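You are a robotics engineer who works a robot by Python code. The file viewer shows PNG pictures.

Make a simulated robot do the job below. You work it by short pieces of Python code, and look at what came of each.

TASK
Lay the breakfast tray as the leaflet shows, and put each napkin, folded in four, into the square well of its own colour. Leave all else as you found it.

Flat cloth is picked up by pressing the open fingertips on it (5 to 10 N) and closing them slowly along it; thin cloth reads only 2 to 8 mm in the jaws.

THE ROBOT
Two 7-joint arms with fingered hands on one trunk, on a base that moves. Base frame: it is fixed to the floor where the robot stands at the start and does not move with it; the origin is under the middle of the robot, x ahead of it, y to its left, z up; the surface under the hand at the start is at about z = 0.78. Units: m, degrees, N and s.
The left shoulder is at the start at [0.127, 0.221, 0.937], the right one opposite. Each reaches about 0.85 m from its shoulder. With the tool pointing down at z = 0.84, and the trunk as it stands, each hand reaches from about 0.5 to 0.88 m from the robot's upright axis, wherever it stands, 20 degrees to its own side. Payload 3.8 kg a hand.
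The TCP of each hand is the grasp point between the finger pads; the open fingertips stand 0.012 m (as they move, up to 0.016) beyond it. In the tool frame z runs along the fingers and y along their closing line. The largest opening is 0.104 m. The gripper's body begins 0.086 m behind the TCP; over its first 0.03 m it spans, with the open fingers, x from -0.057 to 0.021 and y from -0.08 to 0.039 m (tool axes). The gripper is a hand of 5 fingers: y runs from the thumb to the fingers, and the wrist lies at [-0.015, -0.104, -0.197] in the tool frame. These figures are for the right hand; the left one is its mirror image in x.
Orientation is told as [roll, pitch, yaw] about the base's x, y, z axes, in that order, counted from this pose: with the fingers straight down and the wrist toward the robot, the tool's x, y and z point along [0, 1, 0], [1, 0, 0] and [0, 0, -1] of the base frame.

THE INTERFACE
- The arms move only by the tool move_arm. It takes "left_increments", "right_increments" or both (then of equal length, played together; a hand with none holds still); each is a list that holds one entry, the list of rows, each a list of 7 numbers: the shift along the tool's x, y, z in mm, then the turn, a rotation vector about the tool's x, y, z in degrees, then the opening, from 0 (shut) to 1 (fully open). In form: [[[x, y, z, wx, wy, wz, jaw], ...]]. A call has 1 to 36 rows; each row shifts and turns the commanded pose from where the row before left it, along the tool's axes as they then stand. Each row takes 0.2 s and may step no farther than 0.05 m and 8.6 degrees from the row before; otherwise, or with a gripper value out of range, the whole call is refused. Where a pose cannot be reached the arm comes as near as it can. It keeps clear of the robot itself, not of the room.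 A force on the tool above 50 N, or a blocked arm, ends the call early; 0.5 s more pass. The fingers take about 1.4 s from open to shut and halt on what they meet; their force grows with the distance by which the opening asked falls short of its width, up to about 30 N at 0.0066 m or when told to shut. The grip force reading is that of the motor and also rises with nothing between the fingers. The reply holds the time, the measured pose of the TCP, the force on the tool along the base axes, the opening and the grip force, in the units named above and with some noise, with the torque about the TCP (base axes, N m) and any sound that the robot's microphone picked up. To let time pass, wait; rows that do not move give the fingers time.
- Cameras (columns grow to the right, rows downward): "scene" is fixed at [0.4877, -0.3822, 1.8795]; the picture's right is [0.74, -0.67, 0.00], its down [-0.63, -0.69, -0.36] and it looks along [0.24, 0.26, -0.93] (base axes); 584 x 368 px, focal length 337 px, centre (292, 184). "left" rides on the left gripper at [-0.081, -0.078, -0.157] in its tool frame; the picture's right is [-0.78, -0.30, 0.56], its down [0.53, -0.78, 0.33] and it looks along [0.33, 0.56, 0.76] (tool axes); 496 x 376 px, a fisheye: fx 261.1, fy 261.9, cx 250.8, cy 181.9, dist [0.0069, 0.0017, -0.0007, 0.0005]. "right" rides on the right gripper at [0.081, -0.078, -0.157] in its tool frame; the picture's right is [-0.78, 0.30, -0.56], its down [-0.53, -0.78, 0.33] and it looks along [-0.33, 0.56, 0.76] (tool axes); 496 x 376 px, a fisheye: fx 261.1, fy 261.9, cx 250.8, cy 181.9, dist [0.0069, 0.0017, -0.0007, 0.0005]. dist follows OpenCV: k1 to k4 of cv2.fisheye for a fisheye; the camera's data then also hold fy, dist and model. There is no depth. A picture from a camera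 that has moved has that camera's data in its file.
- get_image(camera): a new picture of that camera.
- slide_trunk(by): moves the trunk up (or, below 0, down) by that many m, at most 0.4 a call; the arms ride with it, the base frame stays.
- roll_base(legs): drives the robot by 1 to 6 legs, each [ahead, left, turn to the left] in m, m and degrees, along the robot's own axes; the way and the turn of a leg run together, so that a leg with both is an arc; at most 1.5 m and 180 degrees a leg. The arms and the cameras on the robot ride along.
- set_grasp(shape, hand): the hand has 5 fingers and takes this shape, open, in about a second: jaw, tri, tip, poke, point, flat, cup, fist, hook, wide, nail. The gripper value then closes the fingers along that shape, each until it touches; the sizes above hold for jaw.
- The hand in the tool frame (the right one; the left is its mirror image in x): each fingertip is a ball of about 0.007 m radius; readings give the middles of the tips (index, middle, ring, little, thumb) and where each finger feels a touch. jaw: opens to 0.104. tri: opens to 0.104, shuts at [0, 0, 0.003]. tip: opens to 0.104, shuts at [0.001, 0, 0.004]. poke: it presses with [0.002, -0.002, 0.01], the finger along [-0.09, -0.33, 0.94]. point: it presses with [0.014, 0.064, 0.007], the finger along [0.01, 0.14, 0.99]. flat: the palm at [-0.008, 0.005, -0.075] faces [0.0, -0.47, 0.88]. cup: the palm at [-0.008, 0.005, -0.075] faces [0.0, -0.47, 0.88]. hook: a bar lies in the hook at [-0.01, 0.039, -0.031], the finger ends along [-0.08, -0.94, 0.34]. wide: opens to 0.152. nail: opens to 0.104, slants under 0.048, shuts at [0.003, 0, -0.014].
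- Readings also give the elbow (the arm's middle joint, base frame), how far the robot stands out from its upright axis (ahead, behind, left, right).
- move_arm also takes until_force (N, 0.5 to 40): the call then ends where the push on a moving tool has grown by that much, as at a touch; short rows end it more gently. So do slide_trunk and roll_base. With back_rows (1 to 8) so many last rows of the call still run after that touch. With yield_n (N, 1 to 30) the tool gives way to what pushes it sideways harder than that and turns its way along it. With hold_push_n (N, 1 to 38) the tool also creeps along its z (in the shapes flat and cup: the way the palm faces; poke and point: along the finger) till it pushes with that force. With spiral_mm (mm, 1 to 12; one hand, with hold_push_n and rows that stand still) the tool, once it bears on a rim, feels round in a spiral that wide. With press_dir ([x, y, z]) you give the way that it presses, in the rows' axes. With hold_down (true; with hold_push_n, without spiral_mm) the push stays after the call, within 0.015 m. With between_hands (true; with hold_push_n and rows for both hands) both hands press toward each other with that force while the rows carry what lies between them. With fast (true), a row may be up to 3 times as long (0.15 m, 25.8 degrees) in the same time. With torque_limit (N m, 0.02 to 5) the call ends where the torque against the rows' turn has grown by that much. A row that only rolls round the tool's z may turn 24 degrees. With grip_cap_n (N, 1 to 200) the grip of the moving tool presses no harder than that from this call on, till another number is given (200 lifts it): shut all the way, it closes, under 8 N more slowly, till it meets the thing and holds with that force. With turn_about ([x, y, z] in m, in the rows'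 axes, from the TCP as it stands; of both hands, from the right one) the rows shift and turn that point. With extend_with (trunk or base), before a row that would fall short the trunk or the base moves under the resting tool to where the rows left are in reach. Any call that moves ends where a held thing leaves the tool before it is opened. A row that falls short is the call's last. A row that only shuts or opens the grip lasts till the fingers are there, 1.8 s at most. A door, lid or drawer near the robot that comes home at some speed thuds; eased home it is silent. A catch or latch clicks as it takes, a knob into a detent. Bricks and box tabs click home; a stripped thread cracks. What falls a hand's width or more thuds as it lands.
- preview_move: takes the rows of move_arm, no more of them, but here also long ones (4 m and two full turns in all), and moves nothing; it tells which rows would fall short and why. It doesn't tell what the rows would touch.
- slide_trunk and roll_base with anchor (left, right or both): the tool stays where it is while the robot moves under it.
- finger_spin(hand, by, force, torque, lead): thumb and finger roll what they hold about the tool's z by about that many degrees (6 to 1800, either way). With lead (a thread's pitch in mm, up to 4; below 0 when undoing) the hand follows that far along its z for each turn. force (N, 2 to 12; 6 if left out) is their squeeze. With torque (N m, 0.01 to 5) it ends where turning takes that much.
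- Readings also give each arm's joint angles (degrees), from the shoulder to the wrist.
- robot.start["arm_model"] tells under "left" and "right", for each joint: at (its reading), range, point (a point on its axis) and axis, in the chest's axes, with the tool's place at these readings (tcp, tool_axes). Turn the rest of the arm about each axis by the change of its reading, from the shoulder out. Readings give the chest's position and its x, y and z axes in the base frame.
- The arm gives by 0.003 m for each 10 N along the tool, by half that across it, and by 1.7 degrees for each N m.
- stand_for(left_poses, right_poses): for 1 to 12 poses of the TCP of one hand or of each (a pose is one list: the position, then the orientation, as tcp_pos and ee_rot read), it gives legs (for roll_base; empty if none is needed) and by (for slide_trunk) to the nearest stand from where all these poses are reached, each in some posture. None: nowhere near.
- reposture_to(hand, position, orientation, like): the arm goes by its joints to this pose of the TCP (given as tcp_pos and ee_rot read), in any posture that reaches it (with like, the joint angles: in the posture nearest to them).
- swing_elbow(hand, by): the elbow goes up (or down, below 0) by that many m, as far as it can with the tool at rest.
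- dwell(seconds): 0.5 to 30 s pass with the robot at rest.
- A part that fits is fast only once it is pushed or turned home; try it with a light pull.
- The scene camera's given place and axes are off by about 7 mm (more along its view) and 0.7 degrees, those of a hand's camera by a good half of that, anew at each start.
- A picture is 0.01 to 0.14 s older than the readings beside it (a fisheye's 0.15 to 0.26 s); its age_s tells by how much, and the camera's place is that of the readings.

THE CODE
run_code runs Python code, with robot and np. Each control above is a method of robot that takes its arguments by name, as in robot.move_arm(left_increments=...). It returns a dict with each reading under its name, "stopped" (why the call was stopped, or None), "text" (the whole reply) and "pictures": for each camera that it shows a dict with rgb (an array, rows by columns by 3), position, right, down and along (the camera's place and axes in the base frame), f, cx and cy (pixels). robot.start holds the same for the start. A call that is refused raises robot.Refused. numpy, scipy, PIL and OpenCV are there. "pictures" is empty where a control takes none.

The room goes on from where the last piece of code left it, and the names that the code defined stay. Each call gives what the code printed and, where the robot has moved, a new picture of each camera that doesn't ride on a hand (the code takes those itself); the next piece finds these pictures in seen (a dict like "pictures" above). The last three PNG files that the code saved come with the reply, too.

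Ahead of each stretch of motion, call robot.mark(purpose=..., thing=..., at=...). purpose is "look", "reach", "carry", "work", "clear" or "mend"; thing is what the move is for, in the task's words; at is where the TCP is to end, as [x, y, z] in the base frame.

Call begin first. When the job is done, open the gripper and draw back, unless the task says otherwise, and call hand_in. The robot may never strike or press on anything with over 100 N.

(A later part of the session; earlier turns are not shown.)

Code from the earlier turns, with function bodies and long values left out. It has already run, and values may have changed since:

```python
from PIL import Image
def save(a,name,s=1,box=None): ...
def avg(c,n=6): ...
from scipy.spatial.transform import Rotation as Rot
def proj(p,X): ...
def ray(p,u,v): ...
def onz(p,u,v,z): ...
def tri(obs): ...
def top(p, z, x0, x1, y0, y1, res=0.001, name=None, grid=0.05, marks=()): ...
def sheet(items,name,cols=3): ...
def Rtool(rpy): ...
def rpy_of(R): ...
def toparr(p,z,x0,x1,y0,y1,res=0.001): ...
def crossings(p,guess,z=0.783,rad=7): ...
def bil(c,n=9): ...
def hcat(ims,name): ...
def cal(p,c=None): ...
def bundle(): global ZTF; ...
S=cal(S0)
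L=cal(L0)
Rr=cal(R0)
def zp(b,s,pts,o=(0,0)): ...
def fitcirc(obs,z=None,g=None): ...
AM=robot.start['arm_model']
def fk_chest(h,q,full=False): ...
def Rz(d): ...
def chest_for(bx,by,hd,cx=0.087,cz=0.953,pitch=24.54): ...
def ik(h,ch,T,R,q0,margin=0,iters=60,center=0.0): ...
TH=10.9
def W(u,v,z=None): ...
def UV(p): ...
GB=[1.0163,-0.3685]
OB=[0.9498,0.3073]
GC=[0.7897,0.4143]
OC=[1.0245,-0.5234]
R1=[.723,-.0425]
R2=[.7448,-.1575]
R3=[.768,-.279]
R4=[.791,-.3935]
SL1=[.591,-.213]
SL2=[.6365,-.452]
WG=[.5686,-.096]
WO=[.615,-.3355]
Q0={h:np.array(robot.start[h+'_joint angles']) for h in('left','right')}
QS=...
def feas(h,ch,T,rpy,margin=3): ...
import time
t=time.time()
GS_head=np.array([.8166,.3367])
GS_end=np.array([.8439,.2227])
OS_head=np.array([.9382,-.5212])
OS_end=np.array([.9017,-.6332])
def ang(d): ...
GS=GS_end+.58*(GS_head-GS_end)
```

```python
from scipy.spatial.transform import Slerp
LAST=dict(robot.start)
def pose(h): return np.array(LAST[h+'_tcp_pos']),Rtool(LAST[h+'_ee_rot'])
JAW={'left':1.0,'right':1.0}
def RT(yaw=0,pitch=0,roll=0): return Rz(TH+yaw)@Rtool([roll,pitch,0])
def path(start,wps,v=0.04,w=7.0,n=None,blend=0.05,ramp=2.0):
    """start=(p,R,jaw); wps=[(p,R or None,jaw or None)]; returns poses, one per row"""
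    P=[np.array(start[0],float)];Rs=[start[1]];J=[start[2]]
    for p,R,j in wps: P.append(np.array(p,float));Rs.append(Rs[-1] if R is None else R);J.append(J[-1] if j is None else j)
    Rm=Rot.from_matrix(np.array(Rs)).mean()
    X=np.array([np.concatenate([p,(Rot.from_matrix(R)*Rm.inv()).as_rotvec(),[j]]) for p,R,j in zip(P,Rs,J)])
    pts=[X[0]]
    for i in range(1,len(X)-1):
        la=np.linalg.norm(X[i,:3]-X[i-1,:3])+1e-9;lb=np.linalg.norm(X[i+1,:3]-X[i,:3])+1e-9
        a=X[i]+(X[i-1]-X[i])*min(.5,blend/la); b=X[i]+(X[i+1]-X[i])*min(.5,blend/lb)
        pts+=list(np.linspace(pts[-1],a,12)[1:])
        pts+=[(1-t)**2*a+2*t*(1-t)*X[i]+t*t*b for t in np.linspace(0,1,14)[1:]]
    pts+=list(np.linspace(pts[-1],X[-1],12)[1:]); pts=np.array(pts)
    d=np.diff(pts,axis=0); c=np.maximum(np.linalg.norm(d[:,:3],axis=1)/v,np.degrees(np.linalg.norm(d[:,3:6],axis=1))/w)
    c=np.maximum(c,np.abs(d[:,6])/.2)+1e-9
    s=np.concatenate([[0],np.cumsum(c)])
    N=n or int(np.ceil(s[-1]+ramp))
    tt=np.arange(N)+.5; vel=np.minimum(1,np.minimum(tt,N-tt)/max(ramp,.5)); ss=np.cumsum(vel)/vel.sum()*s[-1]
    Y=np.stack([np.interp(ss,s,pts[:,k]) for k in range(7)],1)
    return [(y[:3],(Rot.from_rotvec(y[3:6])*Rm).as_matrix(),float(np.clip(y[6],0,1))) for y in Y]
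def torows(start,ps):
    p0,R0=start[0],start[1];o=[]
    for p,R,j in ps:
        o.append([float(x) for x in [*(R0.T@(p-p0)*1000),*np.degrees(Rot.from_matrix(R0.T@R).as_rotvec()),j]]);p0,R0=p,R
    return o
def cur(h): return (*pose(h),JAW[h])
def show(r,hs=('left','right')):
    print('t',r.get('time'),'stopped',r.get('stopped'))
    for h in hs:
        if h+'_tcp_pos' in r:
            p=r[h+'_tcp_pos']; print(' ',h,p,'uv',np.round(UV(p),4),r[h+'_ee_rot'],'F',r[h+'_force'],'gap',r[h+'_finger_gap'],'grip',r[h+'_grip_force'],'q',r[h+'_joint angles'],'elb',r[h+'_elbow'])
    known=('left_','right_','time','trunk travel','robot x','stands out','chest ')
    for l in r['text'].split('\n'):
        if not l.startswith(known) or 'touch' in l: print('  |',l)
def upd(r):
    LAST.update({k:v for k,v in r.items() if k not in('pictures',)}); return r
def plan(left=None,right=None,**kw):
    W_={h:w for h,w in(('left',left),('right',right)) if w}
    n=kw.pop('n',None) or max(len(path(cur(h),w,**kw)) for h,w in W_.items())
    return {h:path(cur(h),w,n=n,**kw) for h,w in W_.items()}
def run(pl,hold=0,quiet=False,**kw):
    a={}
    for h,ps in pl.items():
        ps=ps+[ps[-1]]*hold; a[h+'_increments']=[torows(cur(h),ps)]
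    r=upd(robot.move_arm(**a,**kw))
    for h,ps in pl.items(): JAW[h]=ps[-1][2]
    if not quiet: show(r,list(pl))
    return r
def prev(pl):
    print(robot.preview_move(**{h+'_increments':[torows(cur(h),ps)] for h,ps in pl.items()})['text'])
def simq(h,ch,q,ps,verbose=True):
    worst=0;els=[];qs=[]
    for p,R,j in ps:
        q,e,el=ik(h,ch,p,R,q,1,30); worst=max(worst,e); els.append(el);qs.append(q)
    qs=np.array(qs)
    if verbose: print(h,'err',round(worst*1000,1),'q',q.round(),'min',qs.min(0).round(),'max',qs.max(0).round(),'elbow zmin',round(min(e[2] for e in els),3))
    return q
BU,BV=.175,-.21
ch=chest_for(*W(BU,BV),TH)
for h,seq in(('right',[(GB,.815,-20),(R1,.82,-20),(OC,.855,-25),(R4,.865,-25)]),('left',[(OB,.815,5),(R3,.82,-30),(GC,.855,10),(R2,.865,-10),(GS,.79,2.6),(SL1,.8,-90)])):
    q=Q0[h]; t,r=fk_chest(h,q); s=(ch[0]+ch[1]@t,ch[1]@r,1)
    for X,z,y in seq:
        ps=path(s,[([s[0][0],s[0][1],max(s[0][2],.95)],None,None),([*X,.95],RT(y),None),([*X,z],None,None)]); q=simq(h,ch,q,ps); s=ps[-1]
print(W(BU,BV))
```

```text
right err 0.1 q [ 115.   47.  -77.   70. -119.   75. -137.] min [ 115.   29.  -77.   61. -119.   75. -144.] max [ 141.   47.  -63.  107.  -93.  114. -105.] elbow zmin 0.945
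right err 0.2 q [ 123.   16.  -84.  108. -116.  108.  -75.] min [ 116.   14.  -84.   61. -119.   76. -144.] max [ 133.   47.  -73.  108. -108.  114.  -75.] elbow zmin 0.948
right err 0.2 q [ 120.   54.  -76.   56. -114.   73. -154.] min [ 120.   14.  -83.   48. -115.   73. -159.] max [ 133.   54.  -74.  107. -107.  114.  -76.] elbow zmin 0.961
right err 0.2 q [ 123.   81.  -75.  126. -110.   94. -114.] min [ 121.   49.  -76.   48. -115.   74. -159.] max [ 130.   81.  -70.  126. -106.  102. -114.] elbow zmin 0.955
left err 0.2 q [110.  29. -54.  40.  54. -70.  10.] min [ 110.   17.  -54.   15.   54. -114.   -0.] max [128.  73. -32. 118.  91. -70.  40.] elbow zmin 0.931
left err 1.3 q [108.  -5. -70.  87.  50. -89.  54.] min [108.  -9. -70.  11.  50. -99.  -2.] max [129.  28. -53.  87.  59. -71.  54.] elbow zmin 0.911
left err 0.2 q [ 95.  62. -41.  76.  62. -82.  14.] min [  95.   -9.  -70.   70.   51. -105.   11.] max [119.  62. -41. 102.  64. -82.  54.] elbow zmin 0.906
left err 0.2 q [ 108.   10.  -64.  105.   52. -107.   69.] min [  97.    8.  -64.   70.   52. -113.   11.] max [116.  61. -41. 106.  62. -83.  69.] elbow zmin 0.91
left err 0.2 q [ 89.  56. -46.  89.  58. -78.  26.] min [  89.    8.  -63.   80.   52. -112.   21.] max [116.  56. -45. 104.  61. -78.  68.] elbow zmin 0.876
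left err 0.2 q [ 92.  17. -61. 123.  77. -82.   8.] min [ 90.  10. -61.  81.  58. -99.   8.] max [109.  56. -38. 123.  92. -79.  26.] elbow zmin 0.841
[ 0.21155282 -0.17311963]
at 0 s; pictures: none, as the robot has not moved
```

```python
def leg_to(u,v,hd=TH):
    x,y,h=LAST['robot x, y, heading']; d=np.array([*(W(u,v)-[x,y]),0]); t=hd-h
    a=Rz(-(h+t/2))@d/np.sinc(np.radians(t/2)/np.pi)
    return [float(a[0]),float(a[1]),float(t)]
robot.mark(purpose='reach',thing='green bowl',at=[*GB,.815])
lg=leg_to(BU,BV);print(lg)
r=upd(robot.roll_base(legs=[lg])); print(r['text']); print(UV(r['robot x, y, heading']))
def pic(c,n=3):
    p=avg(c,n); p['cam']=c; return p
L1=pic('left');R1p=pic('right')
save(L1['rgb'],'l.png',2);save(R1p['rgb'],'r.png',2)
```

```text
[0.19224820155133387, -0.19179613962464642, 11.3]
time: 2.7
left_tcp_pos: [0.5877, 0.2193, 1.0219]
left_ee_rot: [0.0, 0.1, 11.2]
left_force: [0.1, -0.2, -0.3]
left_torque: [0.02, -0.01, -0.01]
left_finger_gap: 0.1038
left_grip_force: 0.0
left_shape: jaw
left_fingertips: [[-0.0057, 0.0577, 0.0027], [0.0117, 0.059, 0.0032], [0.0282, 0.0599, 0.0001], [0.0432, 0.0565, -0.0192], [-0.0007, -0.059, 0.0017]]
left_joint angles: [113.4, 72.8, -30.1, 118.7, 91.6, -115.2, 40.6]
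left_elbow: [0.3425, 0.3611, 0.9583]
right_tcp_pos: [0.6783, -0.1181, 1.0421]
right_ee_rot: [0.1, 0.1, 11.2]
right_force: [-0.1, -0.2, 0.1]
right_torque: [0.01, 0.01, 0.04]
right_finger_gap: 0.1035
right_grip_force: 0.1
right_shape: jaw
right_fingertips: [[0.0065, 0.0575, 0.0028], [-0.0115, 0.0591, 0.0034], [-0.0277, 0.0592, 0.0003], [-0.044, 0.0568, -0.0183], [-0.0003, -0.0592, 0.0026]]
right_joint angles: [140.9, 27.8, -61.4, 106.6, -92.7, 115.2, -104.2]
right_elbow: [0.6308, -0.4267, 1.0693]
trunk travel left (down, up): [-0.05, 0.406]
robot x, y, heading: [0.2121, -0.1704, 11.3]
stands out: [0.542, 0.341, 0.571, 0.405]
chest position: [0.3023, -0.1535, 0.9528]
chest axes: [[0.8922, 0.1767, -0.4157], [-0.1942, 0.981, 0.0001], [0.4078, 0.0806, 0.9095]]
[ 0.17605158 -0.20743291]
at 3 s; pictures: scene, l.png, r.png
```

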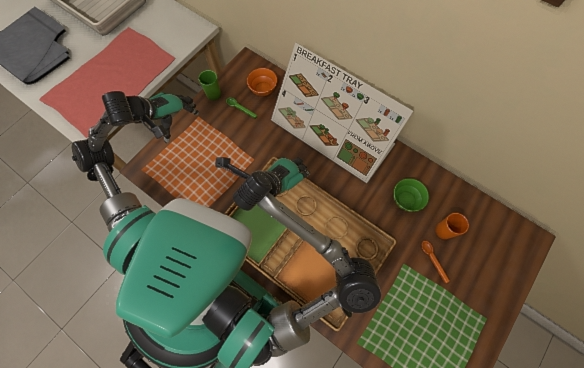

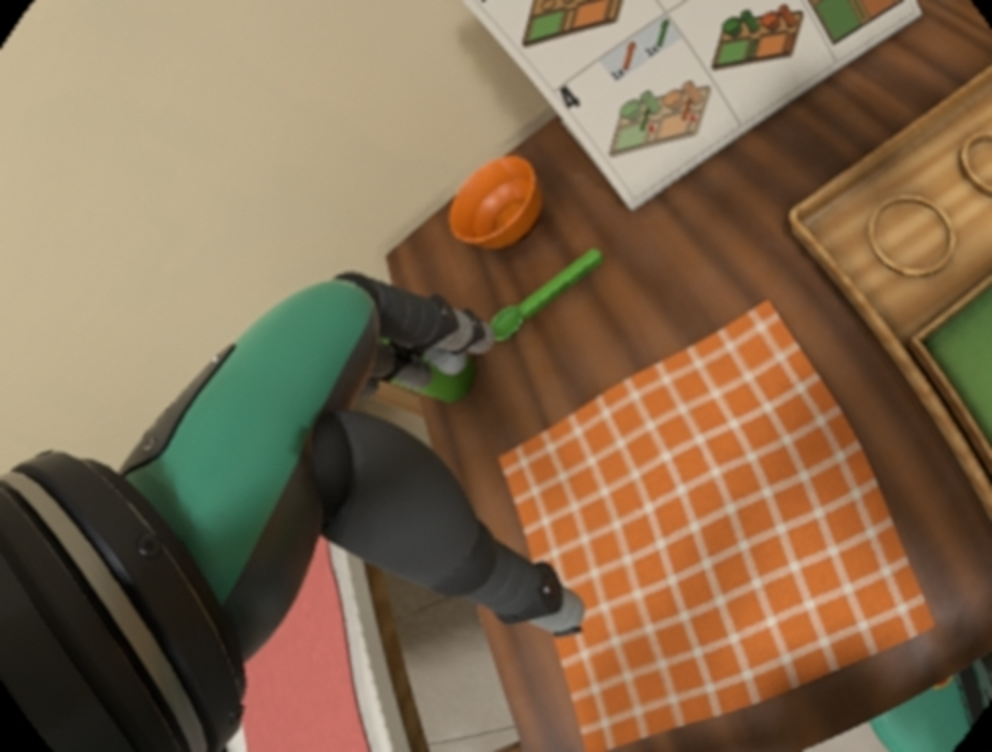

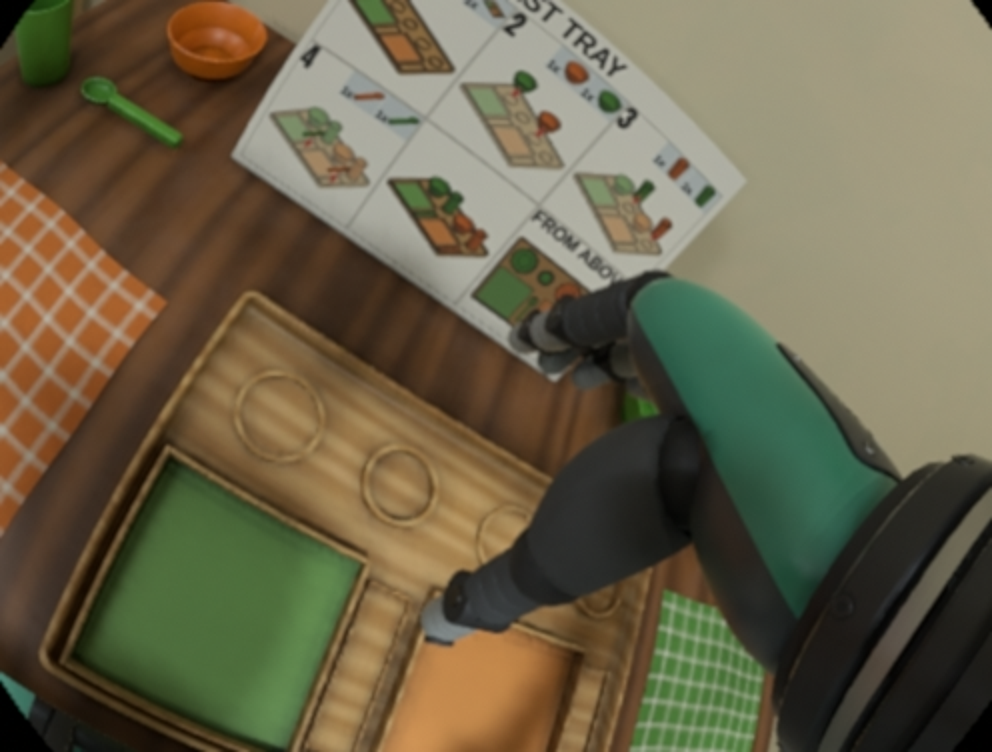

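```python
mk=[(*R1,.036),(*R2,.033),(*R3,.036),(*R4,.033),SL1,SL2,WG,WO]
top(cal(R1p),.789,.44,.91,-.53,.08,.0005,'a.png',marks=mk)
hcat([top(cal(L1),.8275,.8,1.05,.2,.45,.0005,marks=[(*OB,.057)]),top(cal(L1),.789,.65,.9,-.15,.4,.0006,marks=mk+[GS_head,GS_end])],'b.png')
pl=plan(left=[([*OB,.90],RT(5),1),([*OB,.815],None,1)],right=[([.93,-.33,.96],RT(-15),1),([*GB,.90],RT(-20),1),([*GB,.815],None,1)])
prev(pl)
```

```text
every row is in reach
left fingertips at the last pose, as now bent (base frame): [[1.007, 0.318, 0.813], [1.003, 0.334, 0.812], [1.0, 0.351, 0.816], [0.993, 0.365, 0.835], [0.893, 0.291, 0.813]]
right fingertips at the last pose, as now bent (base frame): [[1.074, -0.372, 0.815], [1.072, -0.389, 0.814], [1.069, -0.406, 0.818], [1.065, -0.42, 0.837], [0.957, -0.359, 0.815]]
at 3 s; pictures: scene, a.png, b.png
```

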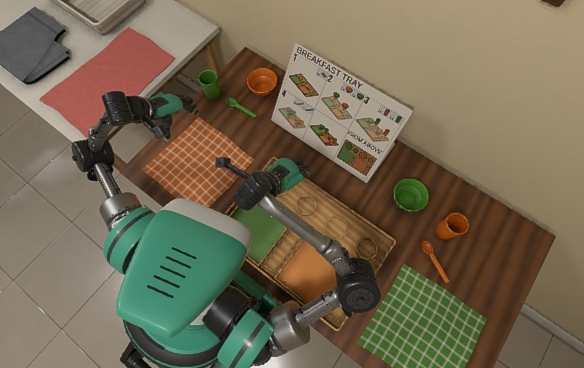

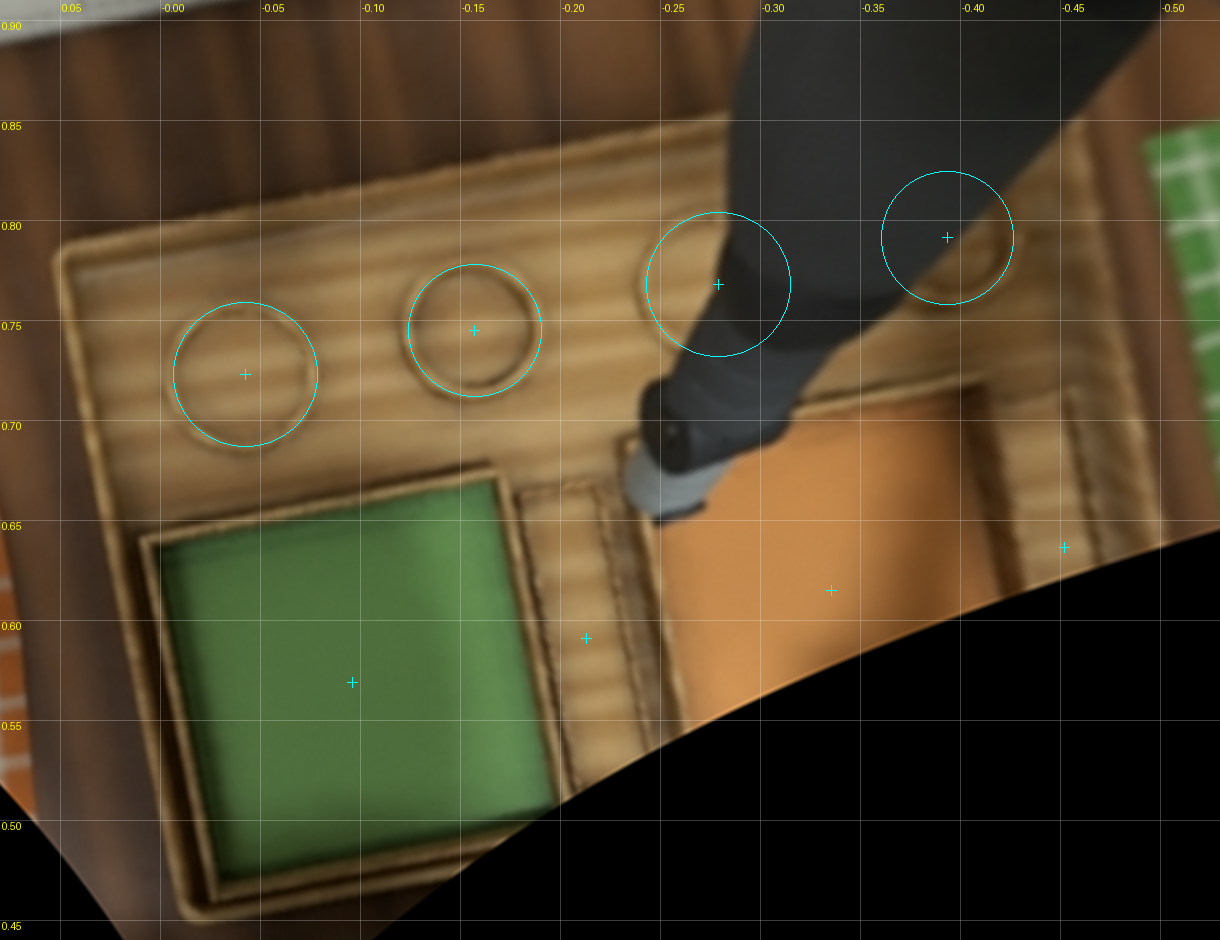

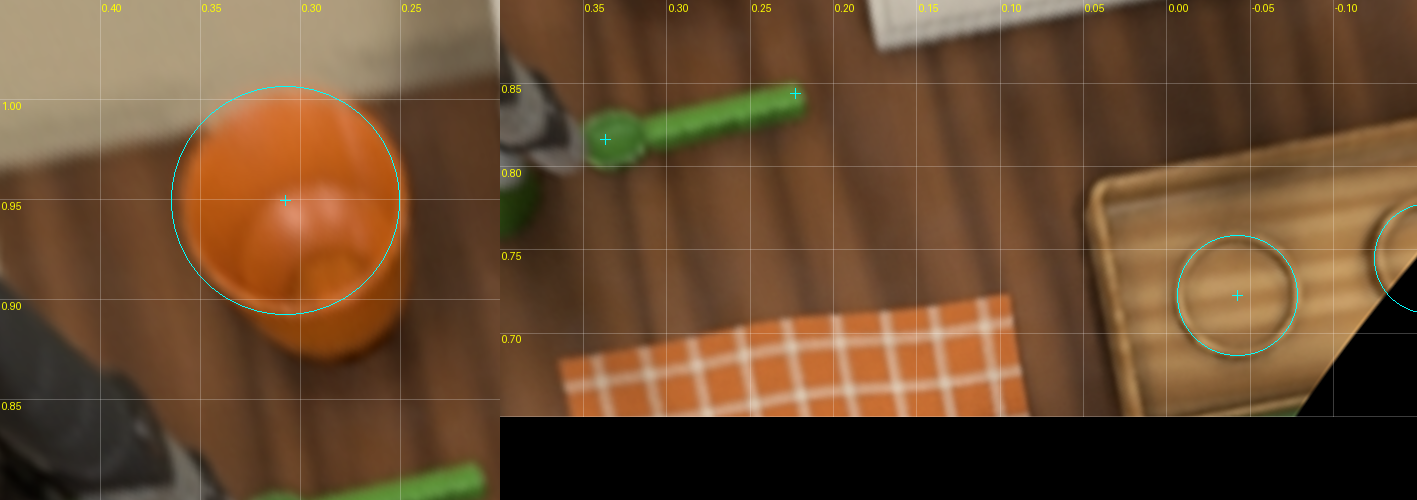

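```python
robot.mark(purpose='reach',thing='green bowl and orange bowl',at=[*GB,.815])
for h in('right','left'):
    r=upd(robot.set_grasp(shape='wide',hand=h)); print(r[h+'_fingertips'],r[h+'_finger_gap'])
pl=plan(left=[([OB[0]-.06,OB[1]-.015,.93],RT(4),.95),([*OB,.875],RT(5),.95)],right=[([.93,-.33,.96],RT(-15),.95),([*GB,.875],RT(-20),.95)])
r=run(pl,hold=1)
L2=pic('left');R2p=pic('right')
hcat([Image.fromarray(p['rgb']).resize((744,564)) for p in(L2,R2p)],'a.png')
hcat([top(cal(L2),.8275,OB[0]-.1,OB[0]+.1,OB[1]-.1,OB[1]+.1,.0003,marks=[(*OB,.057)],grid=.02),top(cal(R2p),.8275,GB[0]-.1,GB[0]+.1,GB[1]-.1,GB[1]+.1,.0003,marks=[(*GB,.057)],grid=.02)],'b.png')
print(r['left_fingertips'],r['right_fingertips'],r['chest position'])
```

```text
[[0.0056, 0.0831, -0.0145], [-0.011, 0.0813, -0.0113], [-0.0279, 0.0823, -0.0156], [-0.0454, 0.0741, -0.0341], [0.0013, -0.0831, -0.0152]] 0.1508
[[-0.0062, 0.0826, -0.014], [0.011, 0.0814, -0.0122], [0.0285, 0.0823, -0.0142], [0.0442, 0.0743, -0.0336], [-0.0004, -0.0826, -0.0141]] 0.1511
t 8.7 stopped None
  left [0.9488, 0.3075, 0.8743] uv [0.9898 0.1225] [0.1, 0.1, 15.8] F [0.4, -0.5, 1.0] gap 0.1443 grip 0.1 q [117.0, 26.2, -55.8, 35.1, 55.6, -74.9, 8.3] elb [0.5384, 0.2296, 0.9687]
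  right [1.0154, -0.3664, 0.875] uv [ 0.9278 -0.5518] [-0.1, 0.2, -9.1] F [0.0, -0.6, -0.1] gap 0.1433 grip 0.1 q [125.8, 47.2, -84.4, 68.4, -112.2, 77.9, -138.6] elb [0.6284, -0.5109, 0.9823]
  | left joints allow a turn about the tool's z of: [20.0, -40.0]
  | right joints allow a turn about the tool's z of: [70.0, -20.0]
[[-0.0062, 0.0795, -0.0108], [0.011, 0.0789, -0.0097], [0.0269, 0.0797, -0.0134], [0.0455, 0.0744, -0.0338], [-0.0007, -0.0807, -0.0117]] [[0.0063, 0.079, -0.0113], [-0.0102, 0.0807, -0.0097], [-0.0269, 0.0785, -0.0144], [-0.0452, 0.0739, -0.033], [-0.0001, -0.0803, -0.011]] [0.3027, -0.154, 0.9538]
at 9 s; pictures: scene, a.png, b.png
```

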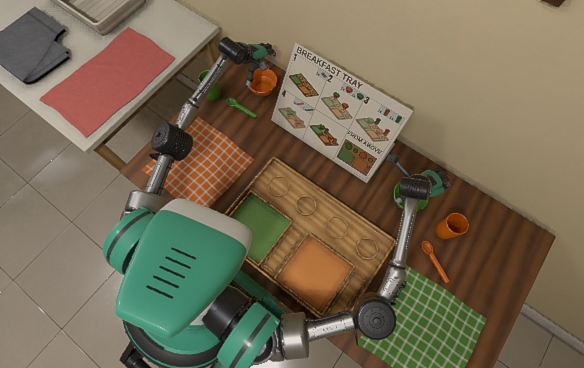

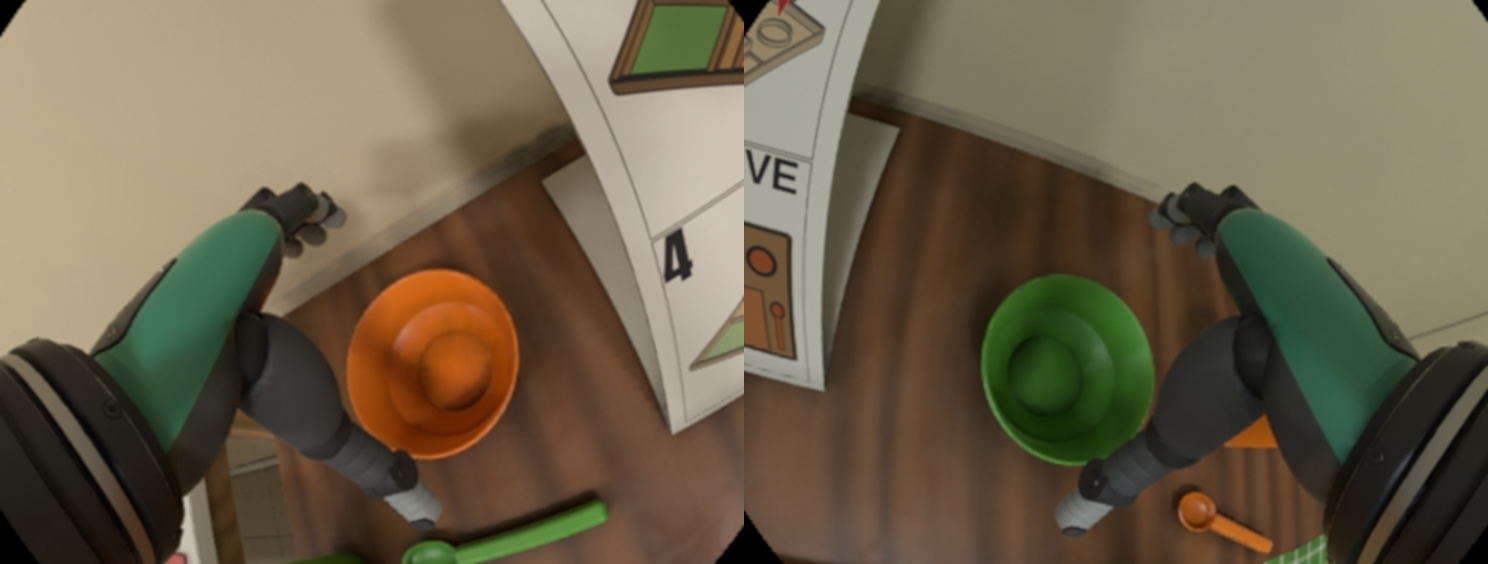

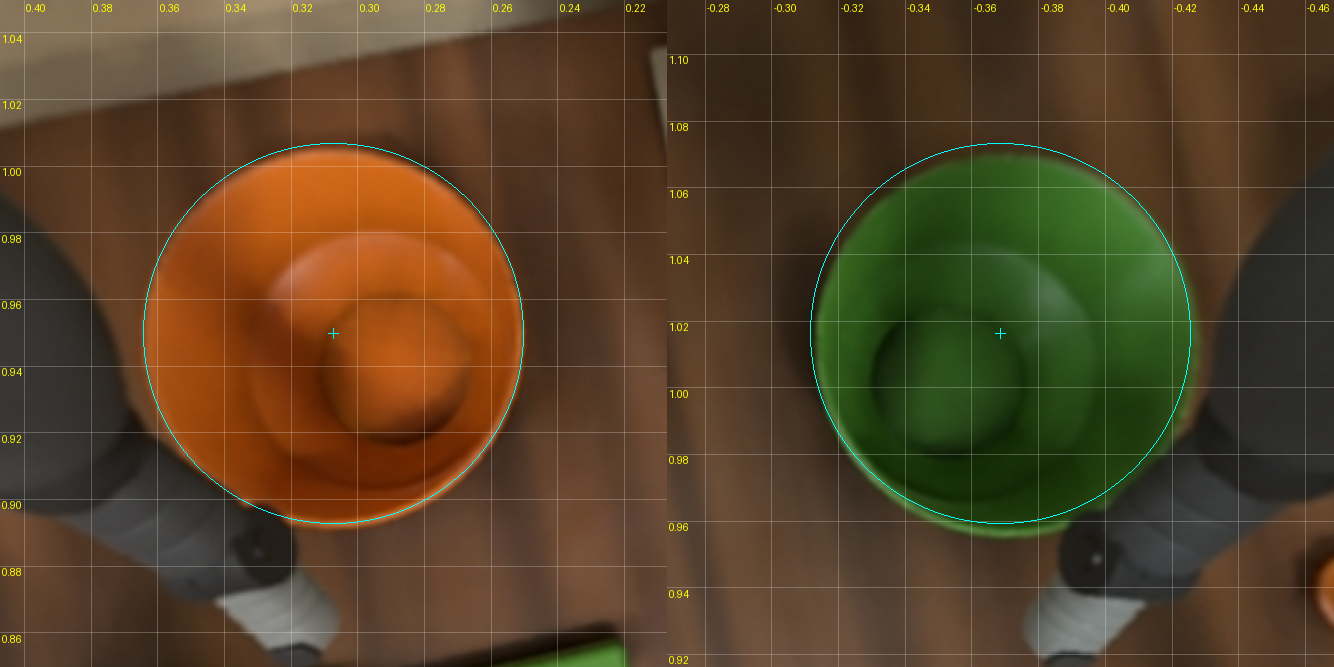

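```python
OB=[.9485,.3075];GB=[1.0132,-.370]
pl=plan(left=[([*OB,.813],RT(5),.88)],right=[([*GB,.813],RT(-20),.88)],v=.02)
r=run(pl)
def still(h,j,n=1): return {h+'_increments':[[[0,0,0,0,0,0,j]]*n]}
def rel(hs,rows,quiet=False,**kw):
    hs=[hs] if isinstance(hs,str) else hs
    r=upd(robot.move_arm(**{h+'_increments':[[list(map(float,x)) for x in rows]] for h in hs},**kw))
    for h in hs: JAW[h]=rows[-1][6]
    if not quiet: show(r,hs)
    return r
r=rel(['left','right'],[[0]*6+[j] for j in(.8,.74,.68,.6,.5,.5)],grip_cap_n=12)
print(r['left_fingertips'],r['right_fingertips'])
L3=pic('left');R3p=pic('right')
hcat([Image.fromarray(p['rgb']).resize((744,564)) for p in(L3,R3p)],'a.png')
hcat([top(cal(L3),.8275,OB[0]-.1,OB[0]+.1,OB[1]-.1,OB[1]+.1,.0003,marks=[(*OB,.057)],grid=.02),top(cal(R3p),.8275,GB[0]-.1,GB[0]+.1,GB[1]-.1,GB[1]+.1,.0003,marks=[(*GB,.057)],grid=.02)],'b.png')
```

```text
t 10.4 stopped None
  left [0.9496, 0.3074, 0.8126] uv [0.9906 0.1223] [-0.2, 0.0, 15.9] F [-0.1, 0.2, 0.0] gap 0.1366 grip 0.0 q [109.0, 31.0, -57.7, 43.9, 56.9, -70.2, 12.8] elb [0.5282, 0.2498, 0.9311]
  right [1.0142, -0.3718, 0.8135] uv [ 0.9256 -0.5569] [0.0, -0.2, -9.0] F [-0.2, -0.2, 0.1] gap 0.134 grip 0.0 q [121.7, 51.1, -88.9, 73.8, -113.6, 70.9, -134.0] elb [0.6202, -0.5298, 0.967]
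  | left joints allow a turn about the tool's z of: [20.0, -50.0]
  | right joints allow a turn about the tool's z of: [70.0, -20.0]
t 13.1 stopped None
  left [0.9471, 0.3064, 0.8141] uv [0.988  0.1218] [-0.2, 0.1, 15.8] F [-0.4, 0.3, 3.4] gap 0.1138 grip 11.7 q [109.2, 30.8, -57.7, 43.5, 57.0, -70.5, 12.6] elb [0.5265, 0.2471, 0.9295]
  right [1.0123, -0.3728, 0.8159] uv [ 0.9235 -0.5575] [0.1, -0.2, -9.0] F [-0.1, 0.1, 2.5] gap 0.1129 grip 11.8 q [121.8, 51.1, -88.9, 73.8, -113.4, 71.0, -134.1] elb [0.6217, -0.5292, 0.9662]
  | left_touch: [[-0.0066, 0.0556, -0.0185], -, -, -, [-0.0009, -0.0536, -0.0177]]
  | right_touch: [[0.0066, 0.0568, -0.0157], -, -, -, [0.001, -0.052, -0.0167]]
  | left joints allow a turn about the tool's z of: [20.0, -50.0]
  | right joints allow a turn about the tool's z of: [70.0, -20.0]
[[-0.0058, 0.0644, -0.0005], [0.0108, 0.0585, 0.0019], [0.0262, 0.0593, -0.0001], [0.0429, 0.0575, -0.0189], [-0.0001, -0.0583, 0.0016]] [[0.0055, 0.0633, -0.0009], [-0.0108, 0.059, 0.0022], [-0.0278, 0.0595, 0.0011], [-0.0432, 0.0551, -0.0192], [-0.0001, -0.0581, 0.0009]]
at 13 s; pictures: scene, a.png, b.png
```

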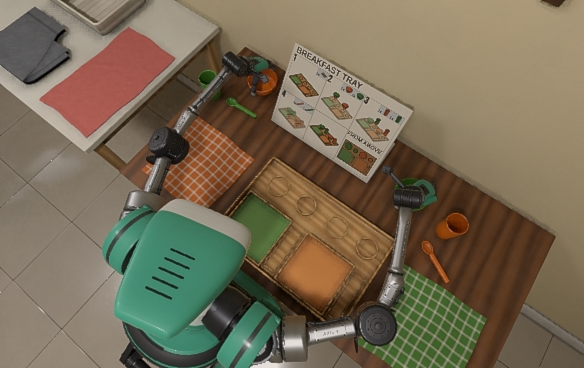

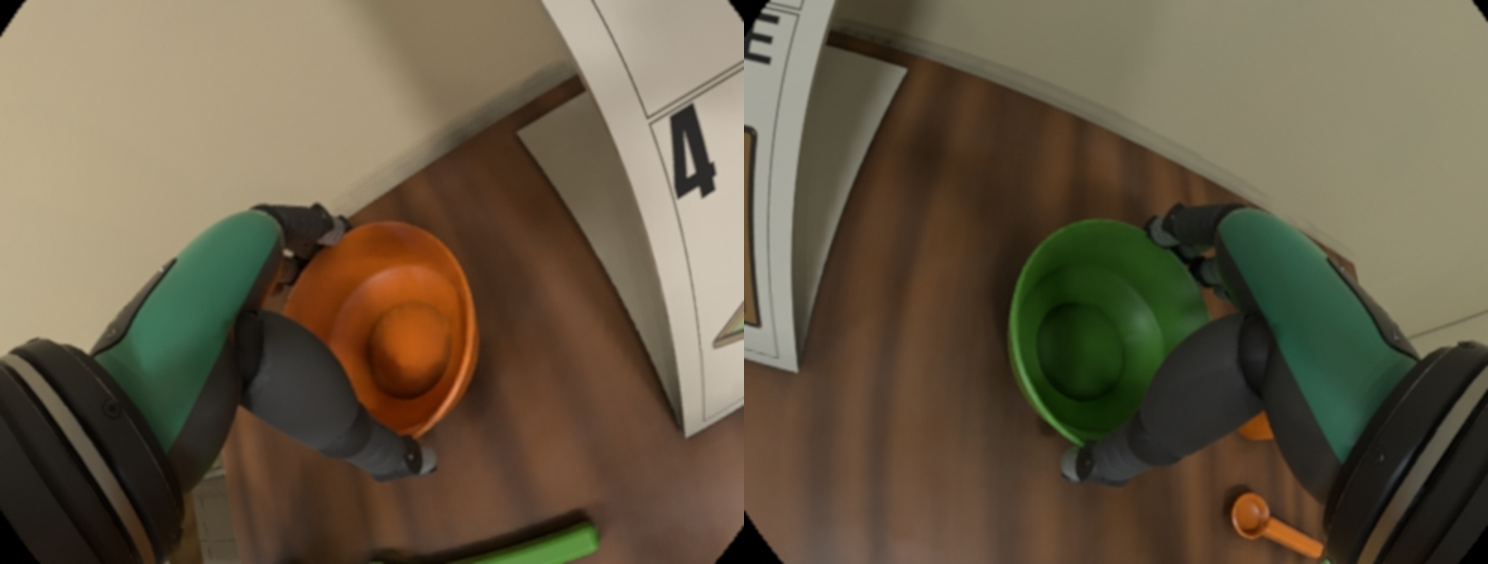

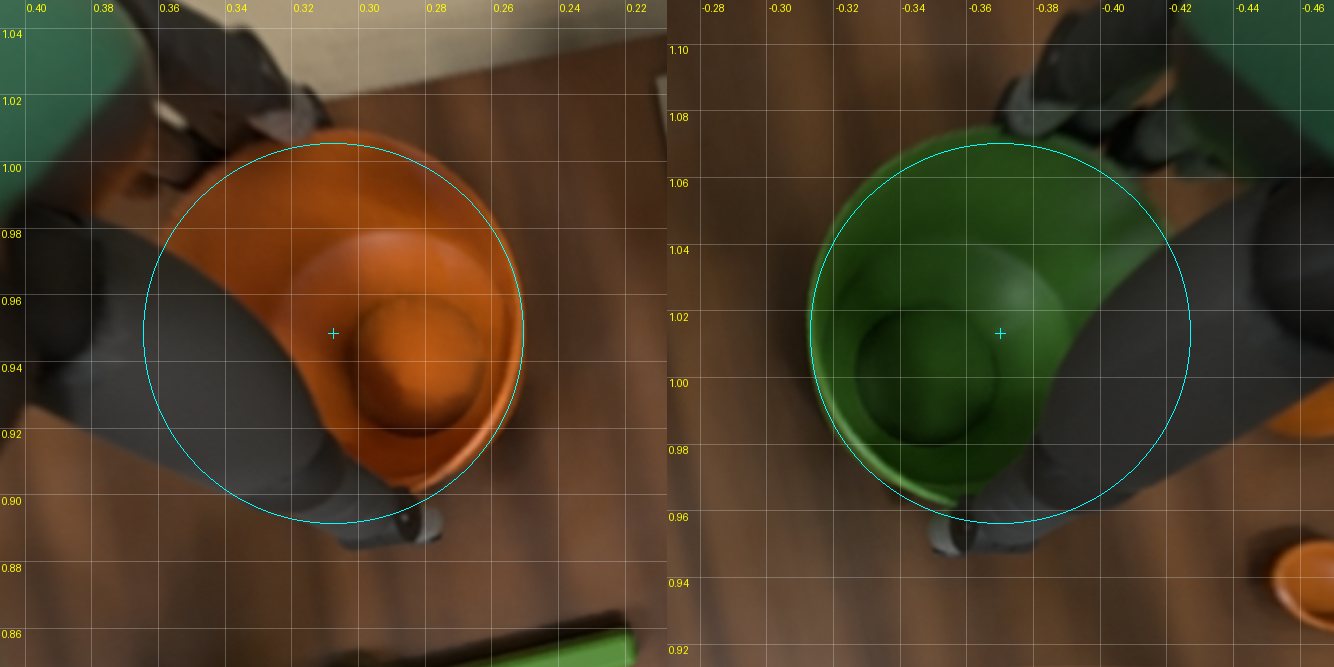

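```python
def avg(c,n=6):
    rs=[robot.get_image(camera=c) for i in range(n)]; ps=[r['pictures'][c] for r in rs]
    p=dict(ps[-1]); p['rgb']=np.mean([q['rgb'].astype(float) for q in ps],0).round().astype(np.uint8)
    for k in('position','right','down','along'): p[k]=np.mean([q[k] for q in ps],0)
    p['sd']=np.std([q['position'] for q in ps],0)
    if 'left_tcp_pos' in rs[0]:
        for h in('left','right'):
            for k in('_tcp_pos','_ee_rot'): LAST[h+k]=np.mean([r[h+k] for r in rs],0).round(4).tolist()
    p['keys']=list(rs[0].keys())
    return p
p=pic('right',6); print(p['sd'],p['keys'],LAST['right_tcp_pos'])
R1=[.7223,-.0423]
def tcp_for(X,R,off): return np.array(X)-R@np.array(off)
robot.mark(purpose='carry',thing='green bowl',at=[*R1,.822])
p0=pose('right')[0]; Rg=RT(-15)
pl=plan(right=[([p0[0]-.005,p0[1],.885],None,None),(W(.75,-.48,.89),RT(-18),None),(tcp_for([*R1,.885],Rg,[.002,.002,0]),Rg,None),(tcp_for([*R1,.852],Rg,[.002,.002,0]),Rg,None)],v=.035)
prev(pl)
r=run(pl,hold=1)
R4p=pic('right',6)
save(R4p['rgb'],'r.png',2)
T=pose('right')[0]
hcat([top(cal(R4p),T[2]+.016,R1[0]-.1,R1[0]+.1,R1[1]-.1,R1[1]+.1,.0003,marks=[(*R1,.057)],grid=.02),top(cal(R4p),.789,R1[0]-.12,R1[0]+.08,R1[1]-.16,R1[1]+.1,.0003,marks=[(*R1,.036),(*R2,.033)],grid=.02)],'b.png')
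```

```text
[1.11022302e-16 5.55111512e-17 0.00000000e+00] ['stopped', 'text', 'taken', 'pictures'] [1.0123, -0.3728, 0.8159]
every row is in reach
right fingertips at the last pose, as now bent (base frame): [[0.785, -0.042, 0.85], [0.779, -0.058, 0.847], [0.778, -0.075, 0.848], [0.774, -0.09, 0.868], [0.663, -0.039, 0.848]]
t 17.6 stopped None
  right [0.72, -0.0425, 0.8488] uv [ 0.699  -0.1779] [-0.2, 0.1, -4.0] F [-0.5, 0.2, -0.5] gap 0.1128 grip 12.6 q [133.2, 19.0, -89.1, 109.8, -106.5, 100.2, -77.3] elb [0.6603, -0.3769, 1.0333]
  | left_touch: [[-0.0071, 0.0566, -0.0181], -, -, -, [-0.0008, -0.0529, -0.017]]
  | right_touch: [[0.007, 0.0566, -0.0163], -, -, -, [0.0015, -0.053, -0.0157]]
  | right joints allow a turn about the tool's z of: [280.0, -80.0]
at 18 s; pictures: scene, r.png, b.png
```

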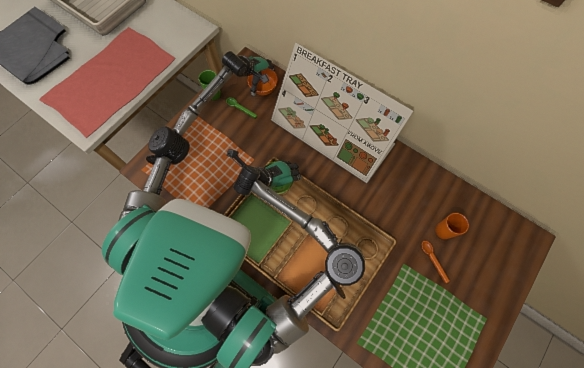

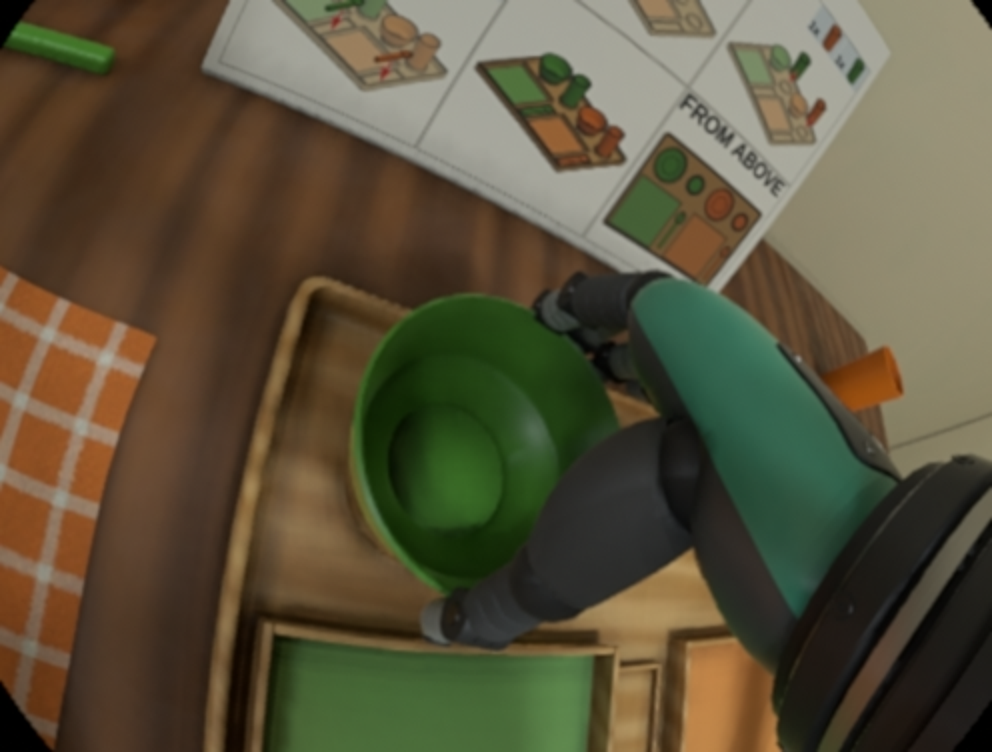

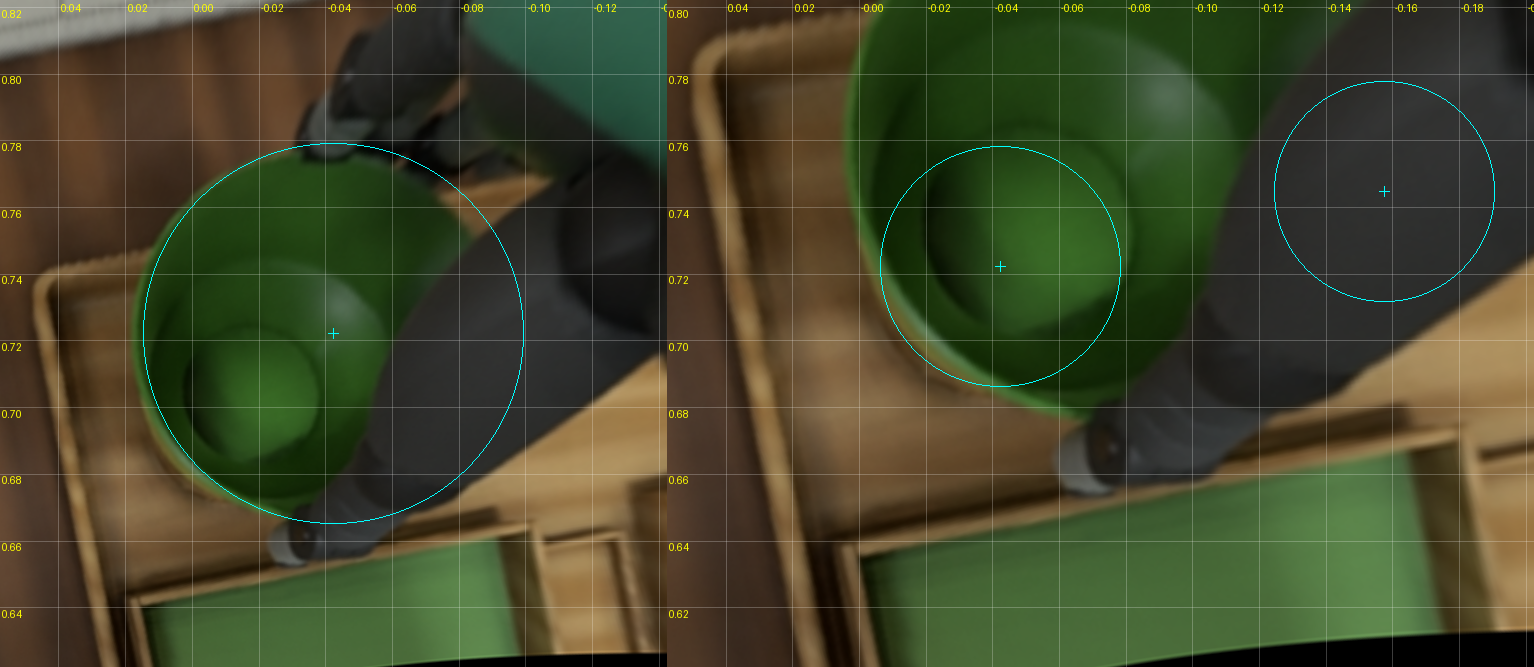

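```python
T,R=pose('right')
pl=plan(right=[([T[0]-.0005,T[1]-.0025,.832],None,None)],v=.012); r=run(pl,quiet=True)
r=rel('right',[[0,0,3,0,0,0,.5]]*6,until_force=2.5)
R5p=pic('right',3); save(R5p['rgb'],'r.png',2)
top(cal(R5p),.835,R1[0]-.1,R1[0]+.1,R1[1]-.1,R1[1]+.1,.0003,'b.png',marks=[(*R1,.057)],grid=.02)
```

```text
t 21.1 stopped stopped in row 5 (right hand): the force on the tool changed by as much as was asked; the commanded pose now lies on the row's line, as far along as the tool got
  right [0.7205, -0.0467, 0.8243] uv [ 0.6987 -0.1821] [-0.1, 0.0, -4.0] F [-0.3, 0.5, 1.0] gap 0.113 grip 12.2 q [131.2, 19.6, -91.3, 111.8, -109.1, 98.7, -75.3] elb [0.66, -0.3797, 1.0219]
  | left_touch: [[-0.0063, 0.056, -0.0167], -, -, -, [0.0003, -0.0528, -0.0162]]
  | right_touch: [[0.0071, 0.0555, -0.016], -, -, -, [0.0011, -0.0529, -0.0158]]
  | right joints allow a turn about the tool's z of: [270.0, -80.0]
  | stopped in row 5 (right hand): the force on the tool changed by as much as was asked; the commanded pose now lies on the row's line, as far along as the tool got
at 21 s; pictures: scene, r.png, b.png
```

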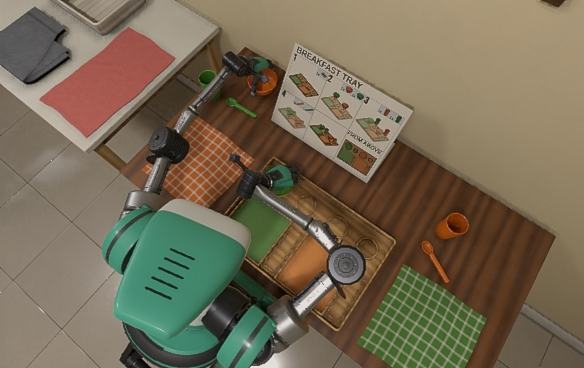

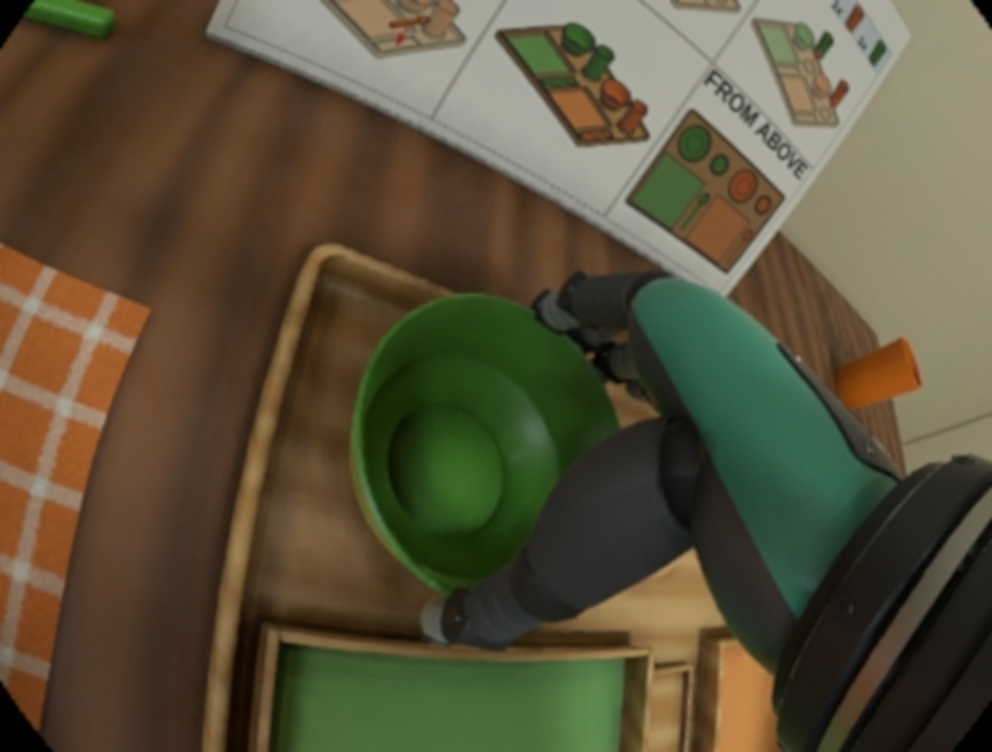

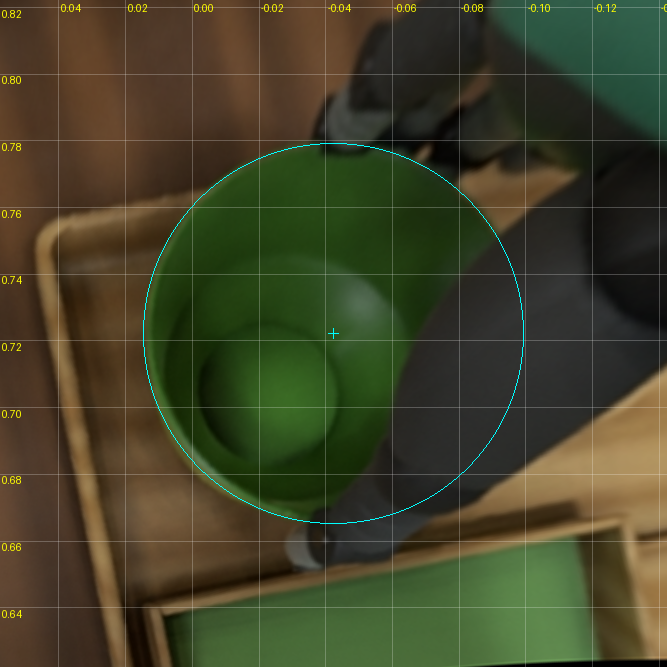

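```python
robot.mark(purpose='clear',thing='green bowl',at=[*R1,.90])
r=rel('right',[[0,0,0,0,0,0,.8],[0,0,0,0,0,0,.88],[0,0,-3,0,0,0,.9]])
R6p=pic('right',3); save(R6p['rgb'],'r.png',2)
top(cal(R6p),.836,R1[0]-.1,R1[0]+.1,R1[1]-.1,R1[1]+.1,.0003,'b.png',marks=[(*R1,.057)],grid=.02)
```

```text
t 23.1 stopped None
  right [0.7201, -0.046, 0.8245] uv [ 0.6984 -0.1813] [-0.2, 0.1, -4.0] F [-0.8, 0.0, -0.5] gap 0.1401 grip 0.1 q [131.4, 19.6, -91.0, 111.6, -108.8, 98.9, -75.6] elb [0.6574, -0.3786, 1.0208]
  | left_touch: [[-0.0065, 0.0565, -0.0187], -, -, -, [-0.0009, -0.0533, -0.0155]]
  | right joints allow a turn about the tool's z of: [270.0, -80.0]
at 23 s; pictures: scene, r.png, b.png
```

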